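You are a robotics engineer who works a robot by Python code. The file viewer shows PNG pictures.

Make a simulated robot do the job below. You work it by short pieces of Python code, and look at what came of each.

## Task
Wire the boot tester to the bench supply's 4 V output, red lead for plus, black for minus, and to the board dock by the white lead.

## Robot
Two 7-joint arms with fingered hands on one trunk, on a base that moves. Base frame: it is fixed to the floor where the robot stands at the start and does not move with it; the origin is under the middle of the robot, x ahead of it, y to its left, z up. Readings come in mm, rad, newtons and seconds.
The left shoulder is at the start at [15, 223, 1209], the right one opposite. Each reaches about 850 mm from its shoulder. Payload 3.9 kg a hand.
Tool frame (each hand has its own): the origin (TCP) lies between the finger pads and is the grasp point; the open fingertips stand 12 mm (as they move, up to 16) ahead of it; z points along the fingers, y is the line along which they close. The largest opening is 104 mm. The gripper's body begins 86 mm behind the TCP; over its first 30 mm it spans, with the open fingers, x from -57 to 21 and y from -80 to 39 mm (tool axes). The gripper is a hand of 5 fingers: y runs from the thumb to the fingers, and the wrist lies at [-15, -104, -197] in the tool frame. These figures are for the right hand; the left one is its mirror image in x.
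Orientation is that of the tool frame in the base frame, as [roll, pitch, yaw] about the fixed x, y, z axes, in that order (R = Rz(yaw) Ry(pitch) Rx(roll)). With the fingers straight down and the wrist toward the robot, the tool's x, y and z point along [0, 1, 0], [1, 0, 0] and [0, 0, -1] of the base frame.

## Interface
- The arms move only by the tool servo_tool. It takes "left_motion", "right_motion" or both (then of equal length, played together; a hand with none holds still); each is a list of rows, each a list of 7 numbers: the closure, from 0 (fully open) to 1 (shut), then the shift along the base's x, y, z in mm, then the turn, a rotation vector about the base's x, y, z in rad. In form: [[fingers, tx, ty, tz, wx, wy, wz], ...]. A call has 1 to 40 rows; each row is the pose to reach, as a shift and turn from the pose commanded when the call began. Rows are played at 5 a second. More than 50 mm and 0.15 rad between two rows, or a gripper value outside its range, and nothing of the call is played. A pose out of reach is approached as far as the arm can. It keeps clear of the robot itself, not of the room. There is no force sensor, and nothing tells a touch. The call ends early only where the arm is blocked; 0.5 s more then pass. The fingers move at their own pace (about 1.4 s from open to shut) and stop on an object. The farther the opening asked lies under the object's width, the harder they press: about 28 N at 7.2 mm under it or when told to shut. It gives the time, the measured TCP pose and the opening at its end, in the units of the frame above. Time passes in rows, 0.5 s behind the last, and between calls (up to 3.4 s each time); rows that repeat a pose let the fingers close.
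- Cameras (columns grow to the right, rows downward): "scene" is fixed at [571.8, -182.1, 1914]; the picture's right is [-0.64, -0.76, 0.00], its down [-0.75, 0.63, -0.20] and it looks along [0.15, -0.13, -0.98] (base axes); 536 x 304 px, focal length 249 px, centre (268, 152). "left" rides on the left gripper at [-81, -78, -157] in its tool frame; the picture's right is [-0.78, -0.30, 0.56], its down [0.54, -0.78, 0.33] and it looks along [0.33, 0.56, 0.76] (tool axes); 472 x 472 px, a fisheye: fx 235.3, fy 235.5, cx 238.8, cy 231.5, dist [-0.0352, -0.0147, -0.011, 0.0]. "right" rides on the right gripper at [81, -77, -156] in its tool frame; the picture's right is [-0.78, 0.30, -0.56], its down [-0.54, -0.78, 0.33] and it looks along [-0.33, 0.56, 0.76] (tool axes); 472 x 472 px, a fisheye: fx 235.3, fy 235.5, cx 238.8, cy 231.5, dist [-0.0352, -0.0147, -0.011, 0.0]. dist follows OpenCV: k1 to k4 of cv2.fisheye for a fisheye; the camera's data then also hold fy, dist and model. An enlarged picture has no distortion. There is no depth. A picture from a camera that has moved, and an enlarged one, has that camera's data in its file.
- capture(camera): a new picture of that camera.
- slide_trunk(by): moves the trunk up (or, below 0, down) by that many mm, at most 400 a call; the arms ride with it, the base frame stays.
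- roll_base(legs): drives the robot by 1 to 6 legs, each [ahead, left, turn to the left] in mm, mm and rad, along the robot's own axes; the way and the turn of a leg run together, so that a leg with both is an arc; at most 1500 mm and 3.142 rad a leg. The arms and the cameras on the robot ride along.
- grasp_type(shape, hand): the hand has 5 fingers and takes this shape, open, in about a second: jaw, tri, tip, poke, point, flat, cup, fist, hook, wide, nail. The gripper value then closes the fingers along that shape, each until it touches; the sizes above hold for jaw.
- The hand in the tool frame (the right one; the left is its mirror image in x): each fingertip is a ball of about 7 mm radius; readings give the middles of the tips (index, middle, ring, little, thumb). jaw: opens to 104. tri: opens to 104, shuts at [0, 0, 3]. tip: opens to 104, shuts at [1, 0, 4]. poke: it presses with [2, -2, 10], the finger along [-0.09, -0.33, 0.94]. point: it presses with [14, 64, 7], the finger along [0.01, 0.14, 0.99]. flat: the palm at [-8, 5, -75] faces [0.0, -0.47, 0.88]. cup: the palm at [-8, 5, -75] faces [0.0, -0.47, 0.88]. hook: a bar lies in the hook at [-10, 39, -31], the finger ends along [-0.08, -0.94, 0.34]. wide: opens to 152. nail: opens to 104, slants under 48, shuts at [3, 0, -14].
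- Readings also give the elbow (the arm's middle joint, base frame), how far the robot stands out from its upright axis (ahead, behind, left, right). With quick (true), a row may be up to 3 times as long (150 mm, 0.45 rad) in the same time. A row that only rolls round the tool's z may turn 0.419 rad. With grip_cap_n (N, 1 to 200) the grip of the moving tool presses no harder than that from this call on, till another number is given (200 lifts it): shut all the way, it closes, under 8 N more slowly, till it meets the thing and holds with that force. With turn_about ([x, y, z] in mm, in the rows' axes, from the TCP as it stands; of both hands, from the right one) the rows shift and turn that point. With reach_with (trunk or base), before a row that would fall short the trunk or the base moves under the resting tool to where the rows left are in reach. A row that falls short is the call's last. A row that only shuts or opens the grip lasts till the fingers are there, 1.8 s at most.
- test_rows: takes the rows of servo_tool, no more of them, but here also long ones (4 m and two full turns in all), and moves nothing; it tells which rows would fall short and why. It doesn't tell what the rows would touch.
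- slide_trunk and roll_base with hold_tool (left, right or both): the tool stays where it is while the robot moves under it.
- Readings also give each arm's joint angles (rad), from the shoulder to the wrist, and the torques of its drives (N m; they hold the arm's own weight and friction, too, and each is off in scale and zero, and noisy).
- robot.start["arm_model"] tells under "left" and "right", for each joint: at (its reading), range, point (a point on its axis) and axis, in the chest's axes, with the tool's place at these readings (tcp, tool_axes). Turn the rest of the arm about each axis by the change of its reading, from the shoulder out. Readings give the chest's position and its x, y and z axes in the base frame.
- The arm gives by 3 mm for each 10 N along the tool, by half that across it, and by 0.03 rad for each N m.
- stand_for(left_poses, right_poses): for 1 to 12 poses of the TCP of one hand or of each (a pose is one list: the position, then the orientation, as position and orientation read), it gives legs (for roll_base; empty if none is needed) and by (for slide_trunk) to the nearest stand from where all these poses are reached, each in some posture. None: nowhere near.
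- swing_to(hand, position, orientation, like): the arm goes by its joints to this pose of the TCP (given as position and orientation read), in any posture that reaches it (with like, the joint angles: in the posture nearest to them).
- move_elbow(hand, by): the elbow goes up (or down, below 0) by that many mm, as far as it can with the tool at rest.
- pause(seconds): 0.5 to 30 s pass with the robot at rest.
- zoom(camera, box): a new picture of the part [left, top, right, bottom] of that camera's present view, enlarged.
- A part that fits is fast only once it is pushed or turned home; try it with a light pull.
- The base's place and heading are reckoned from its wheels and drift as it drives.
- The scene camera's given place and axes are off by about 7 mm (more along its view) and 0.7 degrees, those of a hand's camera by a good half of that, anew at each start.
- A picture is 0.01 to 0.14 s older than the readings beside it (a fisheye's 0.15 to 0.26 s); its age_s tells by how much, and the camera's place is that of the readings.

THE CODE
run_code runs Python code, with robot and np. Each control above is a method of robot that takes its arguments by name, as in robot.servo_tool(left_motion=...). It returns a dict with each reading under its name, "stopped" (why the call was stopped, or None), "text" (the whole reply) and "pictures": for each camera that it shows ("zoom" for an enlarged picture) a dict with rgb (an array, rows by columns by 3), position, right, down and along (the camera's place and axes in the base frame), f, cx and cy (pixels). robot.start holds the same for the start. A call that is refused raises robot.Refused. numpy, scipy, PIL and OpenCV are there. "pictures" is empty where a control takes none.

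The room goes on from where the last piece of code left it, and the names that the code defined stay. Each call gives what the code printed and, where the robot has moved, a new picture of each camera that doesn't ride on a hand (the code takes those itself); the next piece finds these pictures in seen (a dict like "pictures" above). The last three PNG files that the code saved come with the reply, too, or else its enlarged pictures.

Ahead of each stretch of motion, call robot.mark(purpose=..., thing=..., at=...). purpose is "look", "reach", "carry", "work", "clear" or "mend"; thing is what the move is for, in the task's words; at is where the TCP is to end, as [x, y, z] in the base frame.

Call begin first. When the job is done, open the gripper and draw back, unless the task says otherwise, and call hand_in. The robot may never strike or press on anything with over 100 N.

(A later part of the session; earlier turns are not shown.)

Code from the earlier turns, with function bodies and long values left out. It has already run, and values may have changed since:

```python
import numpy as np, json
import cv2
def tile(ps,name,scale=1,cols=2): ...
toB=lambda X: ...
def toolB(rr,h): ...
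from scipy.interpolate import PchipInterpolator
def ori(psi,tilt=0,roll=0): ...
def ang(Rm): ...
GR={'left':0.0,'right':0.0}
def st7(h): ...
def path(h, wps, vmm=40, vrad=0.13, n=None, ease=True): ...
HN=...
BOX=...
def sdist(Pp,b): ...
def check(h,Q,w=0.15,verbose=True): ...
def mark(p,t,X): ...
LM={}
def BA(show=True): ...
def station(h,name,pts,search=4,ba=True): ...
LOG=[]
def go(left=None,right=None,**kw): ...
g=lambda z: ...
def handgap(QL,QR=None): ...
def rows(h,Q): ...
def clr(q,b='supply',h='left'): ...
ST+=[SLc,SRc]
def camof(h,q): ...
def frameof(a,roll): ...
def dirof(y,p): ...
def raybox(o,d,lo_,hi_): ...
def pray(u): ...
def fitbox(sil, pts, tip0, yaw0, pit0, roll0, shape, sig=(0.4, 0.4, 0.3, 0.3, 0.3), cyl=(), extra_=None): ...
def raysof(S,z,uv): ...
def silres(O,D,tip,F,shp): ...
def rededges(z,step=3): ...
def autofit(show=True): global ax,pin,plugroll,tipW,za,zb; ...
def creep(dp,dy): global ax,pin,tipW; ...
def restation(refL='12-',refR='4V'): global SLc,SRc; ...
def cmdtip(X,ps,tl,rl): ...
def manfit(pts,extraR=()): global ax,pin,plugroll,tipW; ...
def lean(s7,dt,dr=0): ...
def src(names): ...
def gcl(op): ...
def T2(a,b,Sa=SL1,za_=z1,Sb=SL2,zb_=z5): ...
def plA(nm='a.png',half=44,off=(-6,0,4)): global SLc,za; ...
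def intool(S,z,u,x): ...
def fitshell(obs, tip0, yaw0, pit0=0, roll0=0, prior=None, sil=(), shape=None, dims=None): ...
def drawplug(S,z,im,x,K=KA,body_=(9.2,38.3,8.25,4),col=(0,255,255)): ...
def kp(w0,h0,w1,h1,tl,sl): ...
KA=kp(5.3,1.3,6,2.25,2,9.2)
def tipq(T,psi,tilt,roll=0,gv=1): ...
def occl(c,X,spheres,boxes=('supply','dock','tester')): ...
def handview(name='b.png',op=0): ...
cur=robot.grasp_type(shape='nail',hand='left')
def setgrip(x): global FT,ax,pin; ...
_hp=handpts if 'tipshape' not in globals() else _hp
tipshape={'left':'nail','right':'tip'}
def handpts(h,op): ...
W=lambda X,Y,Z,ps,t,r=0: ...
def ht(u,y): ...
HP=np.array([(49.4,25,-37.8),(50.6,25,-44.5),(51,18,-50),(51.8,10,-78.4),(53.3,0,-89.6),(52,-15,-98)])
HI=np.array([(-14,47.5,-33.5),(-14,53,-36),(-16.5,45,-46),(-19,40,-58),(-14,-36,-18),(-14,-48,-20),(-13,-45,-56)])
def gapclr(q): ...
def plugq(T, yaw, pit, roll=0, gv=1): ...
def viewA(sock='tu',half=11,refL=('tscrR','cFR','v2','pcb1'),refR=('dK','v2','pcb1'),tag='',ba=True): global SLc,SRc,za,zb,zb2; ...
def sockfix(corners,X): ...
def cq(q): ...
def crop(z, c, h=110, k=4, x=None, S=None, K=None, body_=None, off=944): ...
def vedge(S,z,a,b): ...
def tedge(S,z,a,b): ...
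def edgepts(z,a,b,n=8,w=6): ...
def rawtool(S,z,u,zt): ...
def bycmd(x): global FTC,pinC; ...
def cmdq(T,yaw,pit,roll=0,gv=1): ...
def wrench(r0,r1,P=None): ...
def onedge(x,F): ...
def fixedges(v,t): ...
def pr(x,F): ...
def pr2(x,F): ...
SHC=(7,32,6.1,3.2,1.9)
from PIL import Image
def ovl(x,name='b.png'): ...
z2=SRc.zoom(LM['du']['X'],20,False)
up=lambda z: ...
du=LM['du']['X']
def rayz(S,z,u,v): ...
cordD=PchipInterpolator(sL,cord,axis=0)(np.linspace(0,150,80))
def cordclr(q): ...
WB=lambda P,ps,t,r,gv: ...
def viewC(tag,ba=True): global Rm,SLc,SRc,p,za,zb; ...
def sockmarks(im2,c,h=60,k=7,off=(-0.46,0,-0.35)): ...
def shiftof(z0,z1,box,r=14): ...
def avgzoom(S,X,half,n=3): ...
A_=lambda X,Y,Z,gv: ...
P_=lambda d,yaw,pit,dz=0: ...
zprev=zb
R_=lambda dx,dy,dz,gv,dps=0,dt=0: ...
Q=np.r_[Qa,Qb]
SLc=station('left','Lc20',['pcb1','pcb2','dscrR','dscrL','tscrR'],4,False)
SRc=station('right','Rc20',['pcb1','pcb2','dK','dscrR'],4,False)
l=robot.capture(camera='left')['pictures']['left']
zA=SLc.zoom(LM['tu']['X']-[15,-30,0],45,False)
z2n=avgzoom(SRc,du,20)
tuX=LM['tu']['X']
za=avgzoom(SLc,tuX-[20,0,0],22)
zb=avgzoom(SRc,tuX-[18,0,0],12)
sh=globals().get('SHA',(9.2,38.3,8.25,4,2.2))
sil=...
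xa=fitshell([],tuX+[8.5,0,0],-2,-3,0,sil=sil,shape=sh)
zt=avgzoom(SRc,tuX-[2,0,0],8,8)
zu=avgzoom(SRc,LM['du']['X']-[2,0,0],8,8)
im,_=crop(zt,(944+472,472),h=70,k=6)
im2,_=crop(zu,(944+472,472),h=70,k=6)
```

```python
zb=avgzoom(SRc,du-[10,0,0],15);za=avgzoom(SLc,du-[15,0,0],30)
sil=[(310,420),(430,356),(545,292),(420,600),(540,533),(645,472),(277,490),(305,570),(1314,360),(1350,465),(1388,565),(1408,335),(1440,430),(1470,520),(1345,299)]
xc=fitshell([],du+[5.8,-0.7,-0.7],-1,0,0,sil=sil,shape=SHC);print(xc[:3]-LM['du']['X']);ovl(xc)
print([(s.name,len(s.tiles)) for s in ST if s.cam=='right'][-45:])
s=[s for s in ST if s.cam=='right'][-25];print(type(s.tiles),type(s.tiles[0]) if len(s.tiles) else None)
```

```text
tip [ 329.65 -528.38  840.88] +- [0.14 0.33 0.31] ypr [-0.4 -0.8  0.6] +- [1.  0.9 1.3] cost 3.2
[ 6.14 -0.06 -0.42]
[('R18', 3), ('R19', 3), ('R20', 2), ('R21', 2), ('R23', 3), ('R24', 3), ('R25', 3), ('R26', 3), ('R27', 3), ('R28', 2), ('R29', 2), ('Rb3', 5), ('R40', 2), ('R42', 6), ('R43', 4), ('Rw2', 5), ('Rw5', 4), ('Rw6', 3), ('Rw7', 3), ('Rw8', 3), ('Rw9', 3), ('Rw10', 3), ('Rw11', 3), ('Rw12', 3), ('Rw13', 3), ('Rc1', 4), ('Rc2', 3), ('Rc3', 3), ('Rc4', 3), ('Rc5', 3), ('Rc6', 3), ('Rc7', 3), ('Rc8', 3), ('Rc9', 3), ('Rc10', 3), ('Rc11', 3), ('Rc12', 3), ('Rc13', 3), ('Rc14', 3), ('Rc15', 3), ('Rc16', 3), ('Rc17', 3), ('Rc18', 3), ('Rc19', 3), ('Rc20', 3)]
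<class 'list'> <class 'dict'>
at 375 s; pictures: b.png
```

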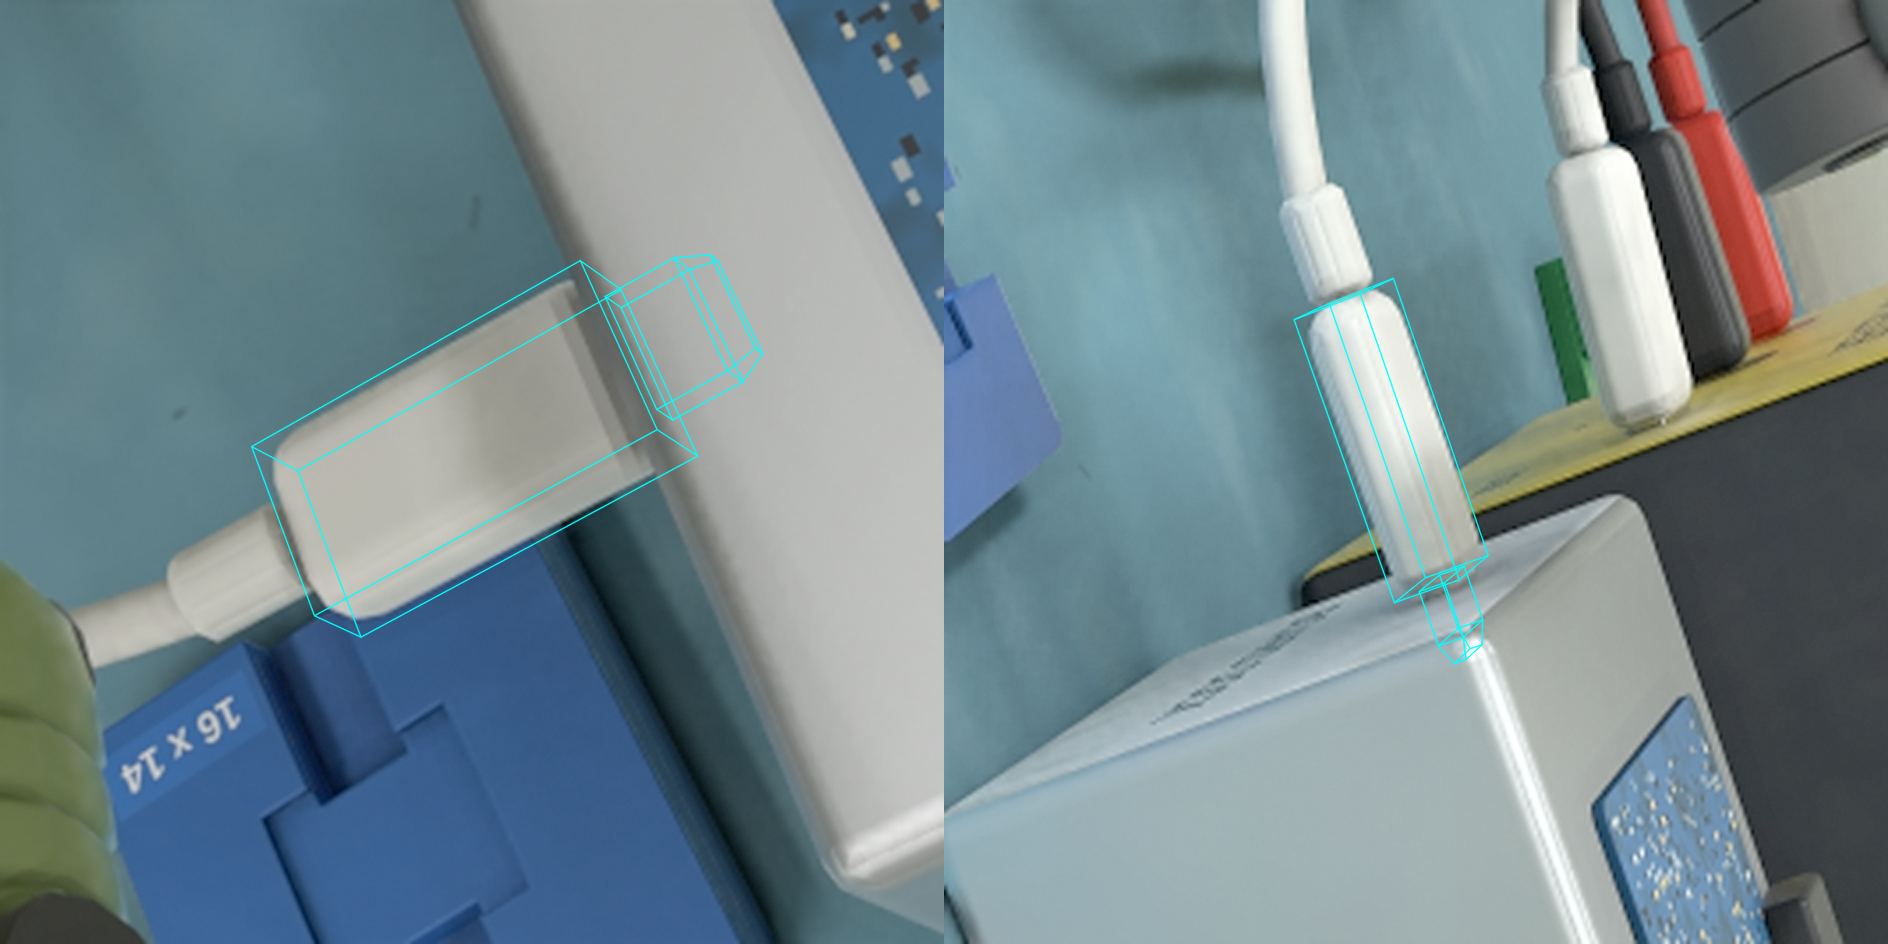

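```python
ims=[]
for s in ST:
    if s.name in('Rw9','Rw10','Rw11','Rw12','Rw13') or s.name in ('Lw11','Lw12','Lw13'):
        for t in s.tiles:
            u=s.px(t,np.array([tuX]))[0];H,W_=np.asarray(t['rgb']).shape[:2]
            if 0<u[0]<W_ and 0<u[1]<H:print(s.name,u.round(),t['f'],(H,W_));ims.append((s.name,t,u))
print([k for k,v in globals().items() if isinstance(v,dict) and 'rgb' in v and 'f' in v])
print(len(LOG))
for i in range(len(LOG)-34,len(LOG)-18):
    r_=LOG[i];print(i,round(r_['time'],1) if 'time' in r_ else '',toolB(r_,'left')[0].round(1),np.round(ang(toolB(r_,'left')[1]),1),r_.get('left_opening'))
```

```text
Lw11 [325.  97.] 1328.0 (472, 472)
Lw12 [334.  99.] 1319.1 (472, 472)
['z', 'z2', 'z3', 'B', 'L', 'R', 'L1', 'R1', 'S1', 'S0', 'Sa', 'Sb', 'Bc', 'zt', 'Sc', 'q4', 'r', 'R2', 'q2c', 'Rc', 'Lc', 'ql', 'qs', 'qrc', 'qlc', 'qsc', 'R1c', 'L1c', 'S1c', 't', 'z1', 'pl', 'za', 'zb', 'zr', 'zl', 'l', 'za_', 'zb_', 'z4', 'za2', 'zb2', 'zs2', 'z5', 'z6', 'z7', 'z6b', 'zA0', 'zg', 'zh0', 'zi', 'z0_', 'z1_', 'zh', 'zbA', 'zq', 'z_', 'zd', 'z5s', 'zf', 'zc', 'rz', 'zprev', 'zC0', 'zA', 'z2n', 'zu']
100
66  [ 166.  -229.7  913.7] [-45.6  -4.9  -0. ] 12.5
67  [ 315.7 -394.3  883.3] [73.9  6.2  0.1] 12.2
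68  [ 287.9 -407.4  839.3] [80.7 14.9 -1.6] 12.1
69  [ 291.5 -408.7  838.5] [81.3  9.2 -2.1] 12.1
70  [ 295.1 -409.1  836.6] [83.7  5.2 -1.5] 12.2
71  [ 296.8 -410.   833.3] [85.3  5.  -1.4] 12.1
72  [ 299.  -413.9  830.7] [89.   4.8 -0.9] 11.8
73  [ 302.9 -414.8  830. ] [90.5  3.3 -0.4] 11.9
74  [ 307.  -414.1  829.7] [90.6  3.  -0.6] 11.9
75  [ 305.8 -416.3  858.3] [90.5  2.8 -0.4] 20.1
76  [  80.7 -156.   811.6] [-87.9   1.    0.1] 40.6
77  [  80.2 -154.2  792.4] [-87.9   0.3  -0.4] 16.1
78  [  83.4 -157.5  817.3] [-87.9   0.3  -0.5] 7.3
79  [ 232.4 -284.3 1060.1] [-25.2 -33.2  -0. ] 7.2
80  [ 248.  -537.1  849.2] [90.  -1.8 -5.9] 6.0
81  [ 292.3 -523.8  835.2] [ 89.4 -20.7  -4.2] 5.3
at 375 s; pictures: none, as the robot has not moved
```

```python
names=['zA0','zg','zh0','zi','z0_','z1_','zh','zbA','zq','zb2','zb_','zf']
ims=[]
for nme in names:
    im=cv2.resize(g(globals()[nme]),(472,472)).copy();cv2.putText(im,nme,(10,30),0,1,(255,255,0),2);ims.append(im)
tile(ims,'a.png',1,4)
```

```text
at 375 s; pictures: a.png
```

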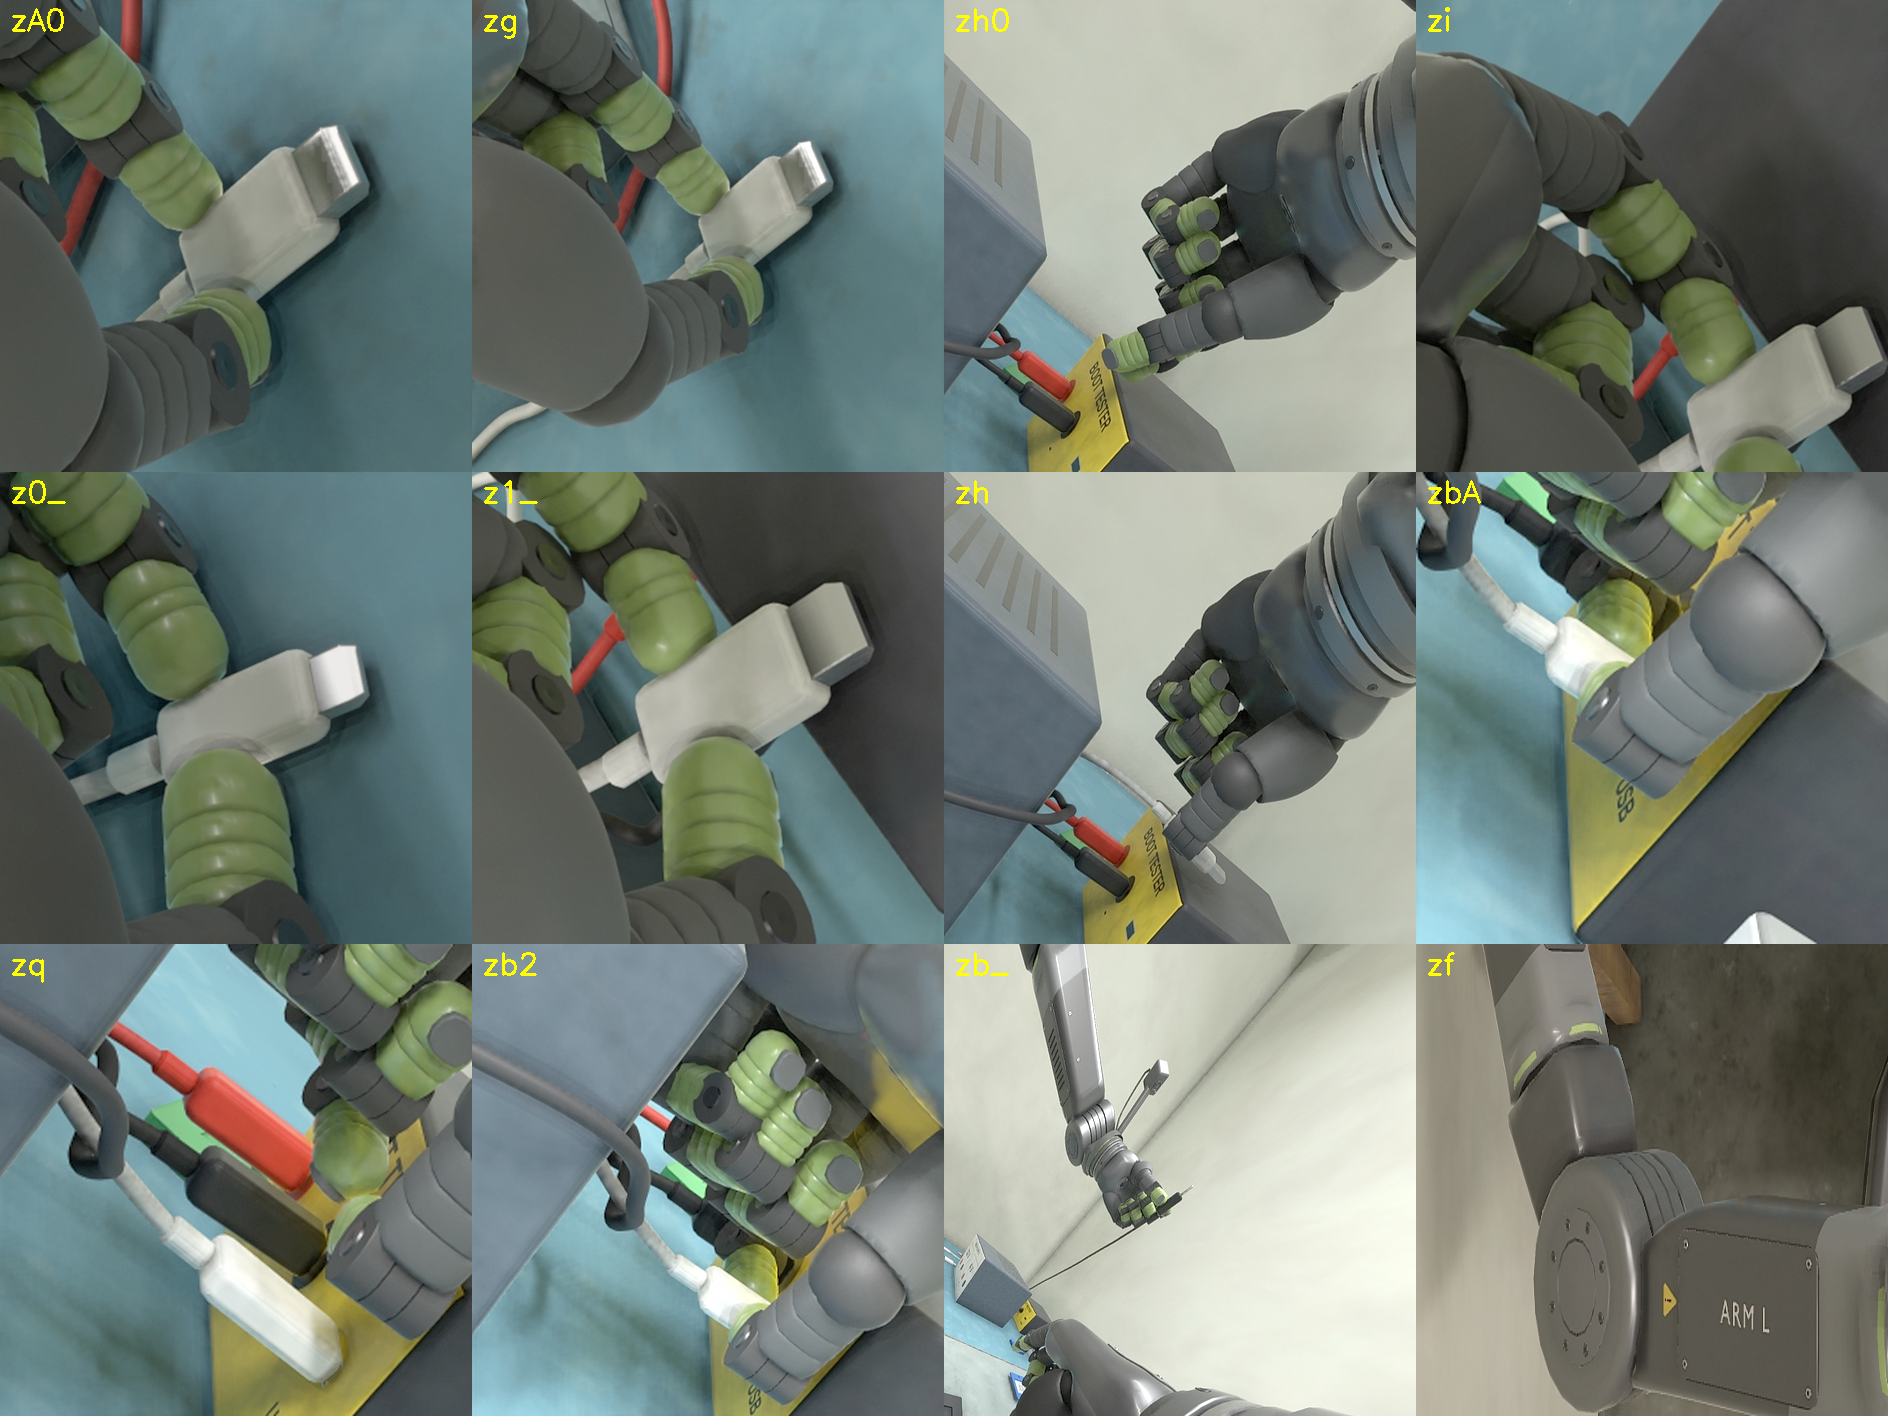

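```python
zl=SLc.zoom(np.array([255,-385,895.]),65,False);zr=SRc.zoom(np.array([262,-400,890.]),40,False)
tile([up(zl),up(zr)],'a.png',1)
zs=robot.zoom(camera='scene',box=[262,85,312,120])['pictures']['zoom'];Image.fromarray(g(zs)).resize((1000,700),Image.LANCZOS).save('b.png')
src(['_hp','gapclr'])
print([(n_,v.round().tolist()) for n_,v in zip(HN,_hp('left',6))])
```

```text
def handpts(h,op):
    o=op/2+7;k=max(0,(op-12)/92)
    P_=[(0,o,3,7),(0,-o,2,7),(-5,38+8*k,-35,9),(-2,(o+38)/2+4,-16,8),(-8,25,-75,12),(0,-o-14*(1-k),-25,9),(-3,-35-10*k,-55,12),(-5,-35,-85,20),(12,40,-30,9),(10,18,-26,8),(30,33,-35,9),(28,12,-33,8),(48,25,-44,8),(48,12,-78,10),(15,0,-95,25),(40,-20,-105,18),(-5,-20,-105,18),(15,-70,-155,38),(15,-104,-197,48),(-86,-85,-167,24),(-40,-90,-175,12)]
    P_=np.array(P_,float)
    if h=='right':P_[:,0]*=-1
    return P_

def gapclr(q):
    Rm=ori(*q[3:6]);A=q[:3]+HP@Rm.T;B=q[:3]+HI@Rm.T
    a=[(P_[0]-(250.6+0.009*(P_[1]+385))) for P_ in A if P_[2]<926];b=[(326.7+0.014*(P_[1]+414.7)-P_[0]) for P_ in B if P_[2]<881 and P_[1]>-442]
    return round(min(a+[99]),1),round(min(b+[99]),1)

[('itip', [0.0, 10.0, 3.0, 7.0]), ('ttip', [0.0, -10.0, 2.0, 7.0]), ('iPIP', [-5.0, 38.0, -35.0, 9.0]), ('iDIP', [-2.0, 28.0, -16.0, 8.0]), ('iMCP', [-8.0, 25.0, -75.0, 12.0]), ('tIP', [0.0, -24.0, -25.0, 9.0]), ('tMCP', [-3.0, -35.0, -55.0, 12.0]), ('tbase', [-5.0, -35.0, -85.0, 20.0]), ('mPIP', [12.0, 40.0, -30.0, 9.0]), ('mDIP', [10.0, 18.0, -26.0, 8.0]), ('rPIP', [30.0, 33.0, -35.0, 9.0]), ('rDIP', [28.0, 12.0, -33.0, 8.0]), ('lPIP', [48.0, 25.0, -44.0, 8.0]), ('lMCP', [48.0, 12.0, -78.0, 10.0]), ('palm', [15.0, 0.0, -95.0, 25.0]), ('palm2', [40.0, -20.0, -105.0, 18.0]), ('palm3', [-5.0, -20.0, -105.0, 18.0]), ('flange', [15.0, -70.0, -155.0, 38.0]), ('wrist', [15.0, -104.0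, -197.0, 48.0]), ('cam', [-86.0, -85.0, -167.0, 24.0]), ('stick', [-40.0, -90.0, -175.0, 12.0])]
at 375 s; pictures: a.png, b.png
```

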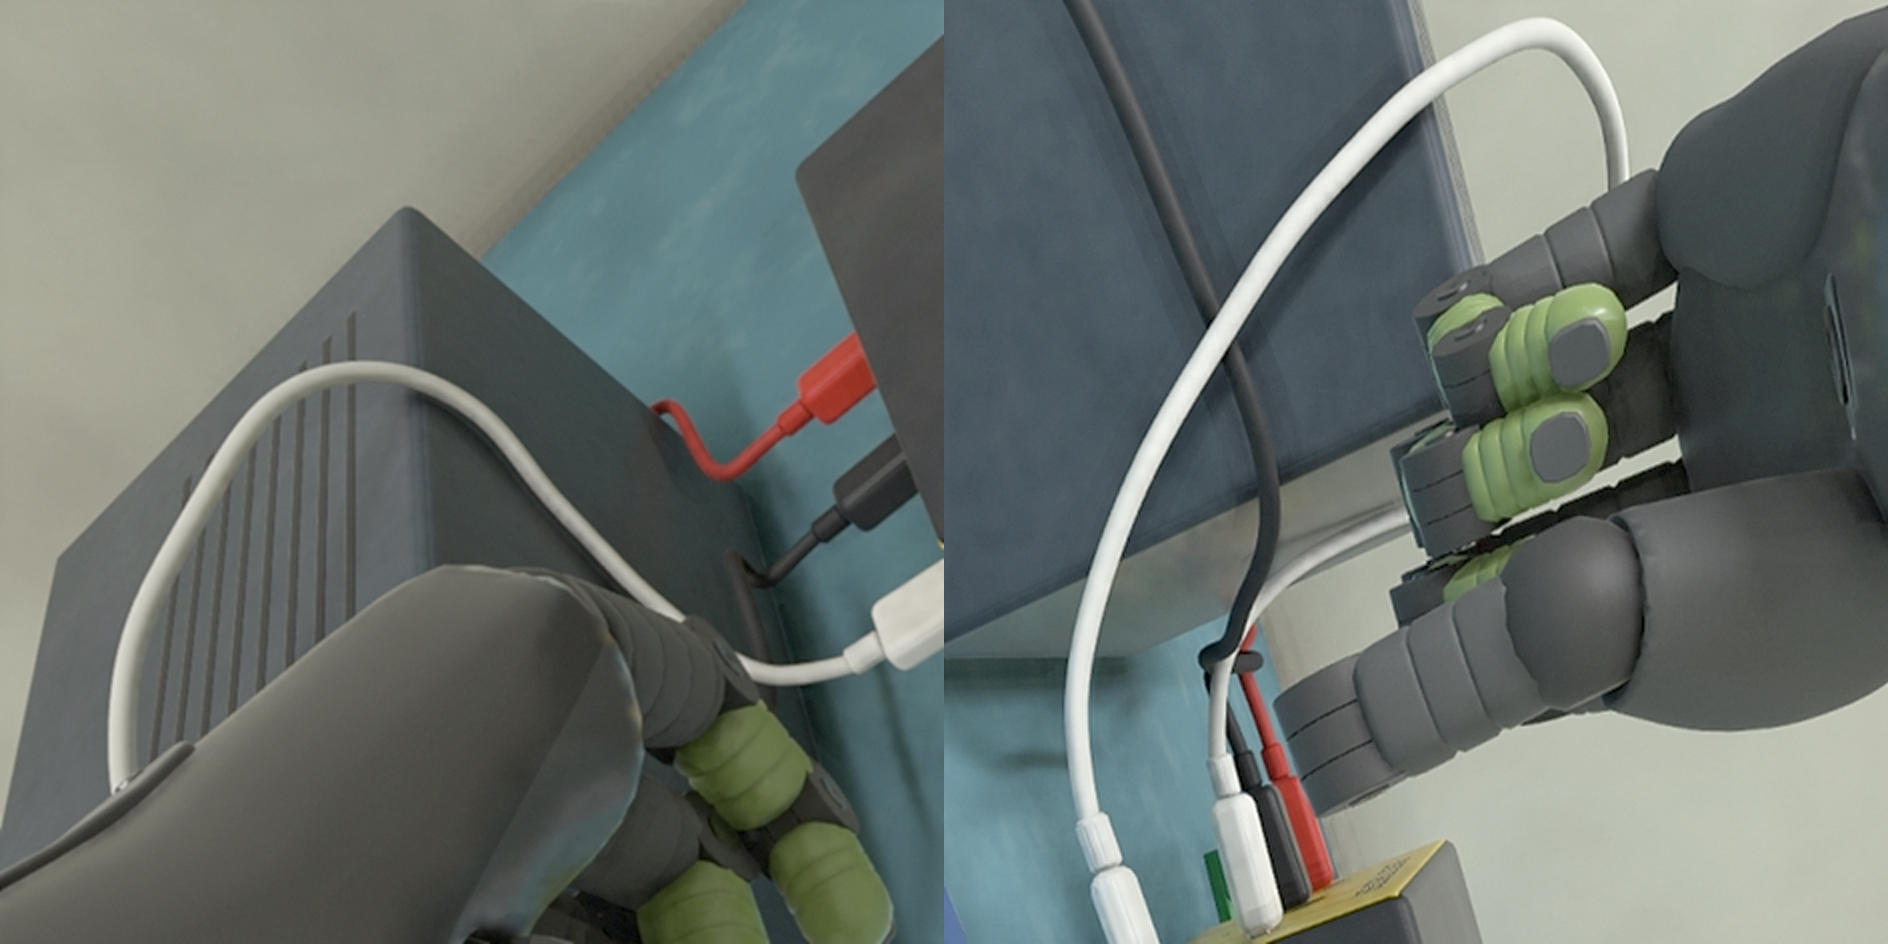

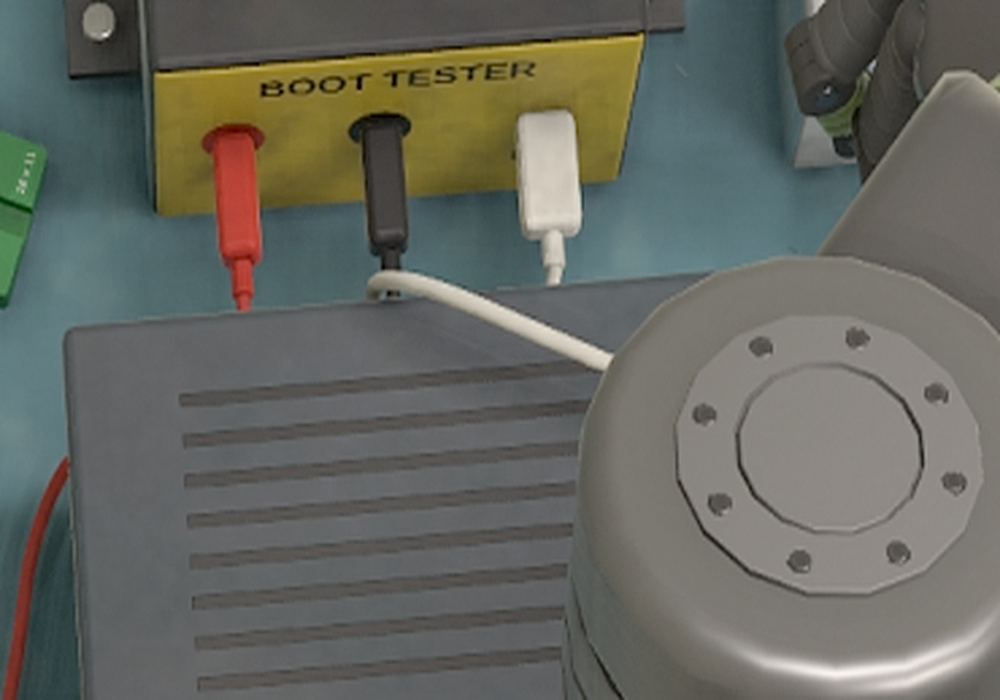

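```python
Lp=np.array([(850,662),(800,675),(760,670),(690,625),(640,590),(580,530),(520,460),(470,405),(400,375),(340,373),(280,395),(220,470),(165,560),(125,660),(122,780)],float)
Rp=np.array([(1222,755),(1218,700),(1228,650),(1255,605),(1300,565),(1350,537),(1405,518),(1470,490),(1540,440),(1595,350),(1620,250),(1620,180),(1610,110),(1580,50),(1540,30),(1490,45),(1430,85)],float)
def dens(P,n):
    s=np.r_[0,np.cumsum(np.linalg.norm(np.diff(P,axis=0),axis=1))];return PchipInterpolator(s,P,axis=0)(np.linspace(0,s[-1],n))
RR=[rayz(SRc,zr,(u[0]-944)/2,u[1]/2) for u in dens(Rp,400)];cA=[]
for u in Lp:
    o,d=rayz(SLc,zl,u[0]/2,u[1]/2);c=[]
    for k,(o2,d2) in enumerate(RR):
        t=np.linalg.lstsq(np.c_[d,-d2],o2-o,rcond=None)[0];c.append((np.linalg.norm(o+t[0]*d-o2-t[1]*d2),k,o+t[0]*d))
    e=np.array([a[0] for a in c]);ks=[k for k in range(400) if e[k]<2 and e[k]<=e[max(k-1,0)] and e[k]<=e[min(k+1,399)]]
    print(u,[(k,c[k][2].round(),round(e[k],1)) for k in ks])
print(HP.round(),HI.round())
```

```text
[850. 662.] [(0, array([ 287., -415.,  845.]), np.float64(0.7))]
[800. 675.] [(20, array([ 276., -411.,  847.]), np.float64(0.2))]
[760. 670.] [(35, array([ 269., -406.,  851.]), np.float64(0.1))]
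[690. 625.] [(60, array([ 259., -389.,  859.]), np.float64(0.0))]
[640. 590.] [(80, array([ 255., -382.,  869.]), np.float64(0.1))]
[580. 530.] [(106, array([ 254., -371.,  884.]), np.float64(0.1))]
[520. 460.] [(134, array([ 254., -362.,  900.]), np.float64(0.1))]
[470. 405.] [(155, array([ 253., -353.,  912.]), np.float64(0.1))]
[400. 375.] [(182, array([ 250., -355.,  927.]), np.float64(0.0))]
[340. 373.] [(204, array([ 245., -359.,  937.]), np.float64(0.1))]
[280. 395.] [(228, array([ 237., -367.,  945.]), np.float64(0.2))]
[220. 470.] [(255, array([ 229., -389.,  951.]), np.float64(0.0))]
[165. 560.] [(286, array([ 219., -407.,  953.]), np.float64(0.1)), (382, array([ 176., -349.,  931.]), np.float64(0.1))]
[125. 660.] [(315, array([ 210., -425.,  953.]), np.float64(0.1)), (358, array([ 189., -400.,  943.]), np.float64(0.1))]
[122. 780.] [(332, array([ 207., -449.,  950.]), np.float64(0.0)), (344, array([ 202., -443.,  947.]), np.float64(0.0))]
[[ 49.  25. -38.]
 [ 51.  25. -44.]
 [ 51.  18. -50.]
 [ 52.  10. -78.]
 [ 53.   0. -90.]
 [ 52. -15. -98.]] [[-14.  48. -34.]
 [-14.  53. -36.]
 [-16.  45. -46.]
 [-19.  40. -58.]
 [-14. -36. -18.]
 [-14. -48. -20.]
 [-13. -45. -56.]]
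at 375 s; pictures: none, as the robot has not moved
```

```python
cA=np.array([(287,-415,845),(276,-411,847),(269,-406,851),(259,-389,859),(255,-382,869),(254,-371,884),(254,-362,900),(253,-353,912),(250,-355,927),(245,-359,937),(237,-367,945),(229,-389,951),(219,-407,953),(210,-425,953),(207,-449,948),(203,-469,927)],float)
cordC=cordD.copy();cordD=np.r_[dens(cA,150),cordC]
print([k for k in cur.keys() if k.startswith('left')])
def tipsof(r_):
    p_,R__=toolB(r_,'left');k=[k for k in r_ if k.startswith('left') and 'tip' in k][0]
    return np.array([(toB(np.array(t))-p_)@R__ for t in r_[k]])
for i,r_ in enumerate(LOG[:66]):
    if r_['left_opening']<24:
        t=tipsof(r_);print(i,r_['left_opening'],t[0].round(1),t[4].round(1),toolB(r_,'left')[0].round(),np.round(ang(toolB(r_,'left')[1])))
print(tipsof(LOG[10]).round())
```

```text
['left_position', 'left_orientation', 'left_opening', 'left_shape', 'left_fingertips', 'left_joint angles', 'left_joint torques', 'left_elbow', "left joints allow a turn about the tool's z of"]
0 1.0 [1000.6  -58.5  914.2] [988.8 -70.9 915.8] [ 309. -364.  848.] [93.  4. -0.]
1 0.9 [1015.4  -58.4  899.2] [1003.6  -70.8  900.9] [ 312. -365.  846.] [93.  3. -0.]
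2 0.9 [1032.7  -54.6  880.1] [1021.6  -65.7  881.3] [ 312. -365.  846.] [93.  2. -0.]
3 1.0 [1040.2  -57.7  868.7] [1031.   -70.5  870.9] [ 310. -366.  847.] [92.  1. -0.]
6 6.6 [-1085.4  -267.2   600.4] [-1082.8  -246.1   602.1] [ 188. -183.  813.] [-58.  12.  -0.]
7 5.9 [ 702.3 -160.2 1172.7] [ 688.6 -177.5 1169.7] [ 291. -320.  894.] [89. 19. -0.]
8 6.1 [ 726.7 -122.  1132.1] [ 713.5 -139.8 1129.4] [ 292. -321.  852.] [91. 18. -0.]
9 6.1 [ 780.3 -110.9 1099.5] [ 767.1 -128.8 1097.5] [ 294. -323.  855.] [92. 16. -0.]
10 6.1 [ 860.7 -115.  1041.3] [ 847.7 -132.1 1040.1] [ 299. -322.  852.] [92. 12. -0.]
11 4.9 [ 905.7 -110.9 1003.7] [ 892.3 -125.1 1004.4] [ 302. -323.  849.] [92.  9. -0.]
12 4.0 [ 980.9 -102.5  940.5] [ 966.7 -117.   942.5] [ 311. -323.  850.] [92.  5.  0.]
13 3.9 [ 993.5 -102.9  927.3] [ 979.3 -117.3  929.4] [ 313. -324.  848.] [92.  5.  0.]
14 4.0 [1000.  -106.4  917.3] [ 986.4 -122.4  919.8] [ 311. -323.  848.] [92.  4.  0.]
17 7.7 [1311.4 -477.6  418.3] [1296.9 -494.8  424.1] [402. -85. 812.] [ 85. -18.   0.]
18 8.6 [ 901.9 -980.4  789.9] [ 881.6 -978.8  798.2] [ 403. -496. 1038.] [ 30. -18.  -0.]
19 8.6 [  892.2 -1031.6   819. ] [  873.  -1030.    829.6] [ 372. -345. 1126.] [ 30. -25.  -0.]
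20 6.7 [ 880.1 -898.2  808.1] [ 858.5 -895.   815.2] [ 321. -510. 1045.] [ 31. -18.   0.]
21 7.6 [1014.3 -418.7  584.9] [ 994.2 -421.6  593.7] [ 138. -640.  857.] [ 46. -20.   5.]
22 9.3 [1151.8 -994.6  256.6] [1148.6 -979.8  270.7] [ 251. -572. 1174.] [ -4. -76.   1.]
23 6.7 [971.7  58.  603.8] [954.3  49.2 612.6] [  34. -560.  834.] [ 65. -17.  20.]
24 1.5 [ 873.3 -335.8  683.4] [ 856.7 -340.6  686.8] [  75. -547.  815.] [60. -9.  0.]
25 23.6 [ 897.  -572.   466.4] [ 861.8 -575.1  485.2] [  74. -543.  815.] [ 40. -26.   0.]
26 22.1 [ -20.4 -816.4  824. ] [ -42.9 -784.5  830.7] [  74. -543.  814.] [-17. -10.  -0.]
27 6.9 [-183.3 -770.3  848.5] [-191.3 -749.4  851. ] [  80. -549.  812.] [-28.  -9.  -0.]
28 6.3 [ 894.  -123.1  727.7] [ 881.6 -139.7  728.7] [  49. -447.  845.] [86. -7. -3.]
29 4.9 [1105.6 -110.8  344.8] [1092.6 -120.3  353.2] [  55. -438.  844.] [ 79. -30.   5.]
30 4.5 [1138.9  -91.8  281.6] [1126.6  -99.6  291.3] [  60. -432.  858.] [ 79. -34.   7.]
31 5.3 [1142.4   98.8 -233. ] [1135.4   92.6 -217. ] [  57. -439.  850.] [ 91. -58.   7.]
32 5.3 [1145.5   91.9 -233.9] [1138.5   85.7 -217.9] [  62. -435.  848.] [ 91. -57.   7.]
33 5.2 [1112.2  266.1 -260.8] [1105.7  257.3 -246.5] [  63. -444.  848.] [106. -59.   5.]
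34 4.4 [1114.7  271.3 -259.4] [1110.1  262.1 -243.8] [  71. -444.  847.] [106. -59.   5.]
35 1.8 [1118.2  274.  -260.4] [1114.6  268.  -243.1] [  76. -445.  848.] [106. -59.   5.]
36 22.3 [1116.9  285.6 -266.5] [1113.8  251.1 -253. ] [  76. -447.  848.] [106. -59.   5.]
37 22.2 [1111.8  -15.5  360.5] [1092.9  -45.4  372.2] [  58. -441.  846.] [ 90. -28.   0.]
38 0.0 [1106.2  -28.   373.2] [1096.   -39.4  379.4] [  62. -441.  845.] [ 90. -27.  -0.]
39 0.0 [1106.6  -22.5  375.6] [1097.5  -32.   380.9] [  63. -442.  845.] [ 90. -27.  -0.]
40 0.0 [1111.9  -24.6  359.8] [1102.8  -35.4  366.4] [  62. -442.  846.] [ 90. -28.   0.]
43 8.1 [  93.3 -486.4 1170.9] [  80.  -502.1 1160.1] [159. -93. 812.] [82. 42.  0.]
44 9.5 [-762.5  762.4  417.3] [-746.7  760.1  433.9] [  14. -333.  863.] [-148.   42.    3.]
45 9.8 [-1122.1   -22.2   310.3] [-1110.     -4.7   320.3] [  50. -400.  848.] [-93.  31.  -8.]
46 9.9 [-1114.9  -163.4   260. ] [-1106.2  -145.7   273. ] [  59. -402.  829.] [-88.  32. -13.]
47 9.9 [-1121.9  -159.2   263.4] [-1114.6  -140.5   275.8] [  63. -397.  835.] [-88.  32. -13.]
48 9.9 [-1112.1  -154.7   281.4] [-1104.5  -136.1   293.7] [  61. -400.  829.] [-88.  31. -13.]
49 9.9 [-1115.7  -156.    284.6] [-1107.9  -137.4   296.9] [  62. -401.  833.] [-88.  31. -13.]
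50 8.8 [-1118.3  -155.6   285.5] [-1111.1  -138.3   295.5] [  65. -401.  835.] [-88.  31. -13.]
51 9.4 [-1147.1  -112.3   231.9] [-1140.8   -96.    242.3] [  68. -400.  848.] [-88.  34. -10.]
52 7.1 [-1169.3   -88.9    83.5] [-1163.1   -70.7    94.2] [  69. -402.  847.] [-88.  42.  -8.]
53 7.7 [-1176.8   -89.1    86.1] [-1171.3   -73.     96.1] [  76. -403.  849.] [-88.  41.  -8.]
54 7.3 [-1174.6   -89.5    76. ] [-1167.8   -73.2    86.8] [  75. -402.  847.] [-88.  42.  -8.]
57 18.0 [-1025.7   242.1   547.7] [-1009.1   261.4   553.7] [  89. -229.  812.] [-92.  16.  -1.]
58 0.1 [ 715.8 -366.7 1137.8] [ 705.9 -364.2 1135.9] [ 319. -398.  900.] [74. 16.  0.]
64 14.4 [-767.8  498.6  794.5] [-744.4  515.5  796.9] [ 113. -205.  794.] [-107.    1.   -0.]
65 12.9 [-768.4  499.5  814.4] [-746.2  517.4  816.7] [ 115. -204.  814.] [-107.    1.   -0.]
[[ 861. -115. 1041.]
 [ 834. -120. 1100.]
 [ 818. -111. 1104.]
 [ 807. -106. 1106.]
 [ 848. -132. 1040.]]
at 375 s; pictures: none, as the robot has not moved
```

```python
for i in (3,6,7,8,11,13,14,27,28,36,37,38,39,40):
    r_=LOG[i];t=np.array(r_['left_fingertips']);print(i,r_['left_shape'],r_['left_opening'],t[0],t[4])
print(np.array(LOG[8]['left_fingertips']),np.array(cur['left_fingertips']))
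tipshape['left']='tip'
Fa=frameof(dirof(xa[3],xa[4]),xa[5]);RL=xa[:3]-44.5*Fa[0];print('relief pinch',RL)
bt=np.array([-0.5,0,3.0])
WT=lambda P,ps,t,r,gv:np.r_[np.array(P,float)-ori(ps,t,r)@bt,ps,t,r,gv]
def gapclr2(q):
    Rm=ori(*q[3:6]);A=q[:3]+HP@Rm.T;B=q[:3]+np.array([(-14,48,-34),(-16,45,-46),(-19,40,-58),(-11,28,-16),(-10,-24,-25),(-14,-35,-55),(-25,-35,-85.)])@Rm.T
    return round(sdist(A,BOX['supply']).min(),1),round(sdist(B,BOX['tester']).min()-1,1)
for ps in (85,90,95):
  for t in (14,18,22,26):
    q=WT(RL+[0,0,-2.5],ps,t,0,0.95);print(ps,t,q[:3].round(1),gapclr2(q),clr(q),clr(q,'tester'),cordclr(q))
tipshape['left']='nail'
```

```text
3 tip 1.0 [-1.7  6.6  4. ] [-1.3 -9.1  1.5]
6 tip 6.6 [-1.   9.4  4.1] [  0.4 -11.8   3. ]
7 tip 5.9 [-1.   9.4  4.1] [ -0.3 -12.8   2.5]
8 tip 6.1 [-1.   9.4  4.1] [ -0.3 -12.8   2.5]
11 tip 4.9 [-2.8  9.5  4.7] [-0.1 -9.6  1.8]
13 tip 3.9 [-0.8 10.1  5.5] [ 2.5 -9.7  2.2]
14 tip 4.0 [-0.8 10.1  5.5] [  1.1 -10.7   2. ]
27 tip 6.9 [-0.8  9.3  4. ] [  0.5 -13.2   2.9]
28 tip 6.3 [-0.8  9.3  4. ] [ -2.3 -11.4   3.7]
36 tip 22.3 [-0.1 18.7  4.6] [ -0.2 -18.5   3.3]
37 tip 22.2 [-0.1 18.7  4.6] [ -0.2 -18.5   3.3]
38 tip 0.0 [-0.4  8.8  3.7] [ 2.3 -7.4  2.9]
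39 tip 0.0 [-0.4  8.8  3.7] [ 2.5 -5.1  3.1]
40 tip 0.0 [-1.2  8.9  4.7] [ 1.3 -6.4  3.2]
[[ -1.    9.4   4.1]
 [  8.2  -2.4 -58.9]
 [ 25.2  -3.8 -65.5]
 [ 37.   -5.5 -69.5]
 [ -0.3 -12.8   2.5]] [[ -2.   21.1 -14. ]
 [  8.7  -4.  -46.9]
 [ 24.7  -7.1 -56.3]
 [ 36.3  -8.4 -61.4]
 [ -2.7 -20.9 -15.5]]
relief pinch [ 289.51 -415.54  844.17]
85 14 [ 289.7 -415.6  844.7] (np.float64(2.8), np.float64(7.9))  -2 lPIP    12 iPIP      9 rPIP
85 18 [ 290.  -415.6  844.7] (np.float64(6.5), np.float64(4.3))   1 lPIP     9 iPIP     13 rPIP
85 22 [ 290.2 -415.6  844.6] (np.float64(10.3), np.float64(0.8))   5 lPIP     7 iPIP     16 rPIP
85 26 [ 290.4 -415.6  844.6] (np.float64(14.3), np.float64(-2.2))  10 lPIP     5 iPIP     19 rPIP
90 14 [ 289.7 -415.5  844.7] (np.float64(0.5), np.float64(11.2))  -4 lPIP    15 iPIP      8 rPIP
90 18 [ 290.  -415.5  844.7] (np.float64(4.2), np.float64(7.7))   0 lPIP    12 iPIP     11 rPIP
90 22 [ 290.2 -415.5  844.6] (np.float64(8.0), np.float64(4.4))   3 lPIP    10 tMCP     14 rPIP
90 26 [ 290.4 -415.5  844.6] (np.float64(12.0), np.float64(1.6))   8 lPIP     7 tMCP     17 rPIP
95 14 [ 289.7 -415.5  844.7] (np.float64(-1.6), np.float64(15.0))  -6 lPIP    14 tMCP      6 rPIP
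95 18 [ 290.  -415.5  844.7] (np.float64(2.1), np.float64(11.6))  -2 lPIP    11 tMCP      9 rPIP
95 22 [ 290.2 -415.5  844.6] (np.float64(6.0), np.float64(8.4))   1 lPIP     7 tMCP     12 rPIP
95 26 [ 290.4 -415.5  844.6] (np.float64(10.0), np.float64(5.6))   5 lPIP     4 tMCP     15 rPIP
at 375 s; pictures: none, as the robot has not moved
```

```python
tipshape['left']='tip';gsave=GR['left'];GR['left']=0.0
bt=np.array([-0.4,0.25,3.65])
offB=np.array([0.4,-0.7,0.0])   # real minus commanded, from the last stations
PA=np.array([287.9,-415.3,843.0])-offB
qA=WT(PA,91,21,0,0.865)
Q=path('left',[[298,-488,893,90.5,14,-1,0.5],[294,-442,882,91,21,0,0.83],np.r_[qA[:3]+[0.8,-1,20],qA[3:]],qA],vmm=20,vrad=0.1);Q=np.r_[Q,Q[-1:],Q[-1:]]
print('start',clr(st7('left')),clr(st7('left'),'dock'),cordclr(st7('left')))
for q in Q:print(q.round(1),gapclr2(q),clr(q),clr(q,'tester'),cordclr(q))
check('left',Q);handgap(np.r_[[st7('left')],Q])
print(camof('left',qA))
tipshape['left']='nail';GR['left']=gsave
```

```text
start  17 rPIP    36 ttip     36 lPIP
[ 292.8 -523.1  883.2   89.9    1.7   -3.1    0.1] (np.float64(30.2), np.float64(56.0))  16 rPIP    36 itip     40 lPIP
[ 295.2 -516.4  888.    90.1    5.2   -2.5    0.2] (np.float64(24.1), np.float64(52.8))  14 rPIP    35 itip     45 lPIP
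[ 297.  -506.2  891.4   90.2    9.    -1.8    0.3] (np.float64(18.1), np.float64(48.2))  14 rPIP    32 itip     46 lPIP
[ 297.9 -494.   892.9   90.4   12.5   -1.2    0.4] (np.float64(17.5), np.float64(39.0))  15 lPIP    29 itip     47 lPIP
[ 297.8 -480.5  892.4   90.6   15.7   -0.7    0.6] (np.float64(20.0), np.float64(30.5))  18 lPIP    27 itip     47 lPIP
[ 296.5 -464.9  889.1   90.8   18.7   -0.3    0.7] (np.float64(19.3), np.float64(25.0))  17 lPIP    25 itip     47 lPIP
[ 294.6 -446.9  883.7   91.    20.9   -0.     0.8] (np.float64(16.0), np.float64(21.6))  14 lPIP    23 iDIP     39 lPIP
[ 292.  -429.2  877.2   91.    21.     0.     0.9] (np.float64(10.0), np.float64(20.5))   7 lPIP    22 iDIP     30 lPIP
[ 289.2 -415.7  865.5   91.    21.     0.     0.9] (np.float64(5.6), np.float64(17.3))   1 lPIP    18 iPIP     19 rPIP
[ 288.5 -414.9  852.3   91.    21.     0.     0.9] (np.float64(5.0), np.float64(11.4))   0 lPIP    13 iPIP     13 rPIP
[ 288.4 -414.8  846.6   91.    21.     0.     0.9] (np.float64(4.9), np.float64(8.1))   0 lPIP    12 tMCP     11 rPIP
[ 288.4 -414.8  846.6   91.    21.     0.     0.9] (np.float64(4.9), np.float64(8.1))   0 lPIP    12 tMCP     11 rPIP
[ 288.4 -414.8  846.6   91.    21.     0.     0.9] (np.float64(4.9), np.float64(8.1))   0 lPIP    12 tMCP     11 rPIP
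left 13 rows ikerr 0.0 q [ 1.21 -0.01 -1.7   0.52  1.05 -1.79  1.95] elbow [  85. -414. 1148.] {'table': (37, 'itip', 12), 'supply': (0, 'lPIP', 10), 'tester': (13, 'tMCP', 12), 'dock': (33, 'ttip', 1), 'back': (28, 'cam', 6)}
handgap (95, 'tIP', 'iDIP', 0)
[ 425.08 -496.12  967.28]
at 375 s; pictures: none, as the robot has not moved
```

```python
qA=WT(PA+[0.4,0,0],91,22.3,0,0.865)
mark('reach','shoulder of the white USB-A plug',qA)
cur=robot.grasp_type(shape='tip',hand='left');GR['left']=0.0;tipshape['left']='tip'
Q=path('left',[[298,-488,893,90.5,14,-1,0.5],[294.5,-442,882,91,22,0,0.83],np.r_[qA[:3]+[1.2,-1,20],qA[3:]],qA],vmm=20,vrad=0.1);Q=np.r_[Q,Q[-1:],Q[-1:]]
txt=robot.test_rows(left_motion=rows('left',Q))['text'];print(txt[:80])
if txt.startswith('every row'):
    base0=LOG[-1];rr=go(left=Q,grip_cap_n=28)
    SLc=station('left','La1',['pcb1','pcb2','dscrR','tscrR','v2'],4,False);SRc=station('right','Ra1',['pcb1','pcb2','dK','dscrR'],4,False);BA(False)
    p,Rm=SLc.tool;print(SLc.n*[1,1,1,1e3,1e3,1e3],SRc.n*[1,1,1,1e3,1e3,1e3])
    za=SLc.zoom(p+Rm@[-5,0,0],36,False);zb=avgzoom(SRc,tuX-[25,0,-8],18)
    tile([up(za),up(zb)],'a.png',1)
    zs=robot.zoom(camera='scene',box=[262,75,322,117])['pictures']['zoom'];Image.fromarray(g(zs)).resize((1000,700),Image.LANCZOS).save('b.png')
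```

```text
every row is in reach
left fingertips at the last pose, as now bent (base frame)
left at [ 289.82 -414.99  845.4 ] ang [90.84 22.23 -0.08] err [ 0.9  -0.16 -1.13] open 11.9 q [ 1.18 -0.04 -1.58  0.45  0.94 -1.81  1.88] elb [  82. -427. 1143.]
right at [ 400.53 -702.03  858.2 ] ang [110.32 -30.05 -14.97] err [ 0.53 -2.03 -1.8 ] open 103.9 q [ 0.75  0.25 -0.35  0.81 -1.7   1.25  1.07] elb [  70. -918. 1045.]
t 378.7 stopped None chest [-231.99 -654.6  1265.9 ] tipsL [[-0.3, 14.5, 3.8], [0.5, -15.3, 3.4]]
tau [24.38, 1.0, 1.17, -0.77, -0.53, -0.78, -0.08]
La1 matched ['pcb1', 'pcb2']
Ra1 matched ['pcb1', 'pcb2']
[ 0.79 -0.53 -0.18  0.15  0.42 -0.46] [ 0.13 -0.11 -0.03  0.17  0.22  0.05]
at 379 s; pictures: scene, a.png, b.png
```

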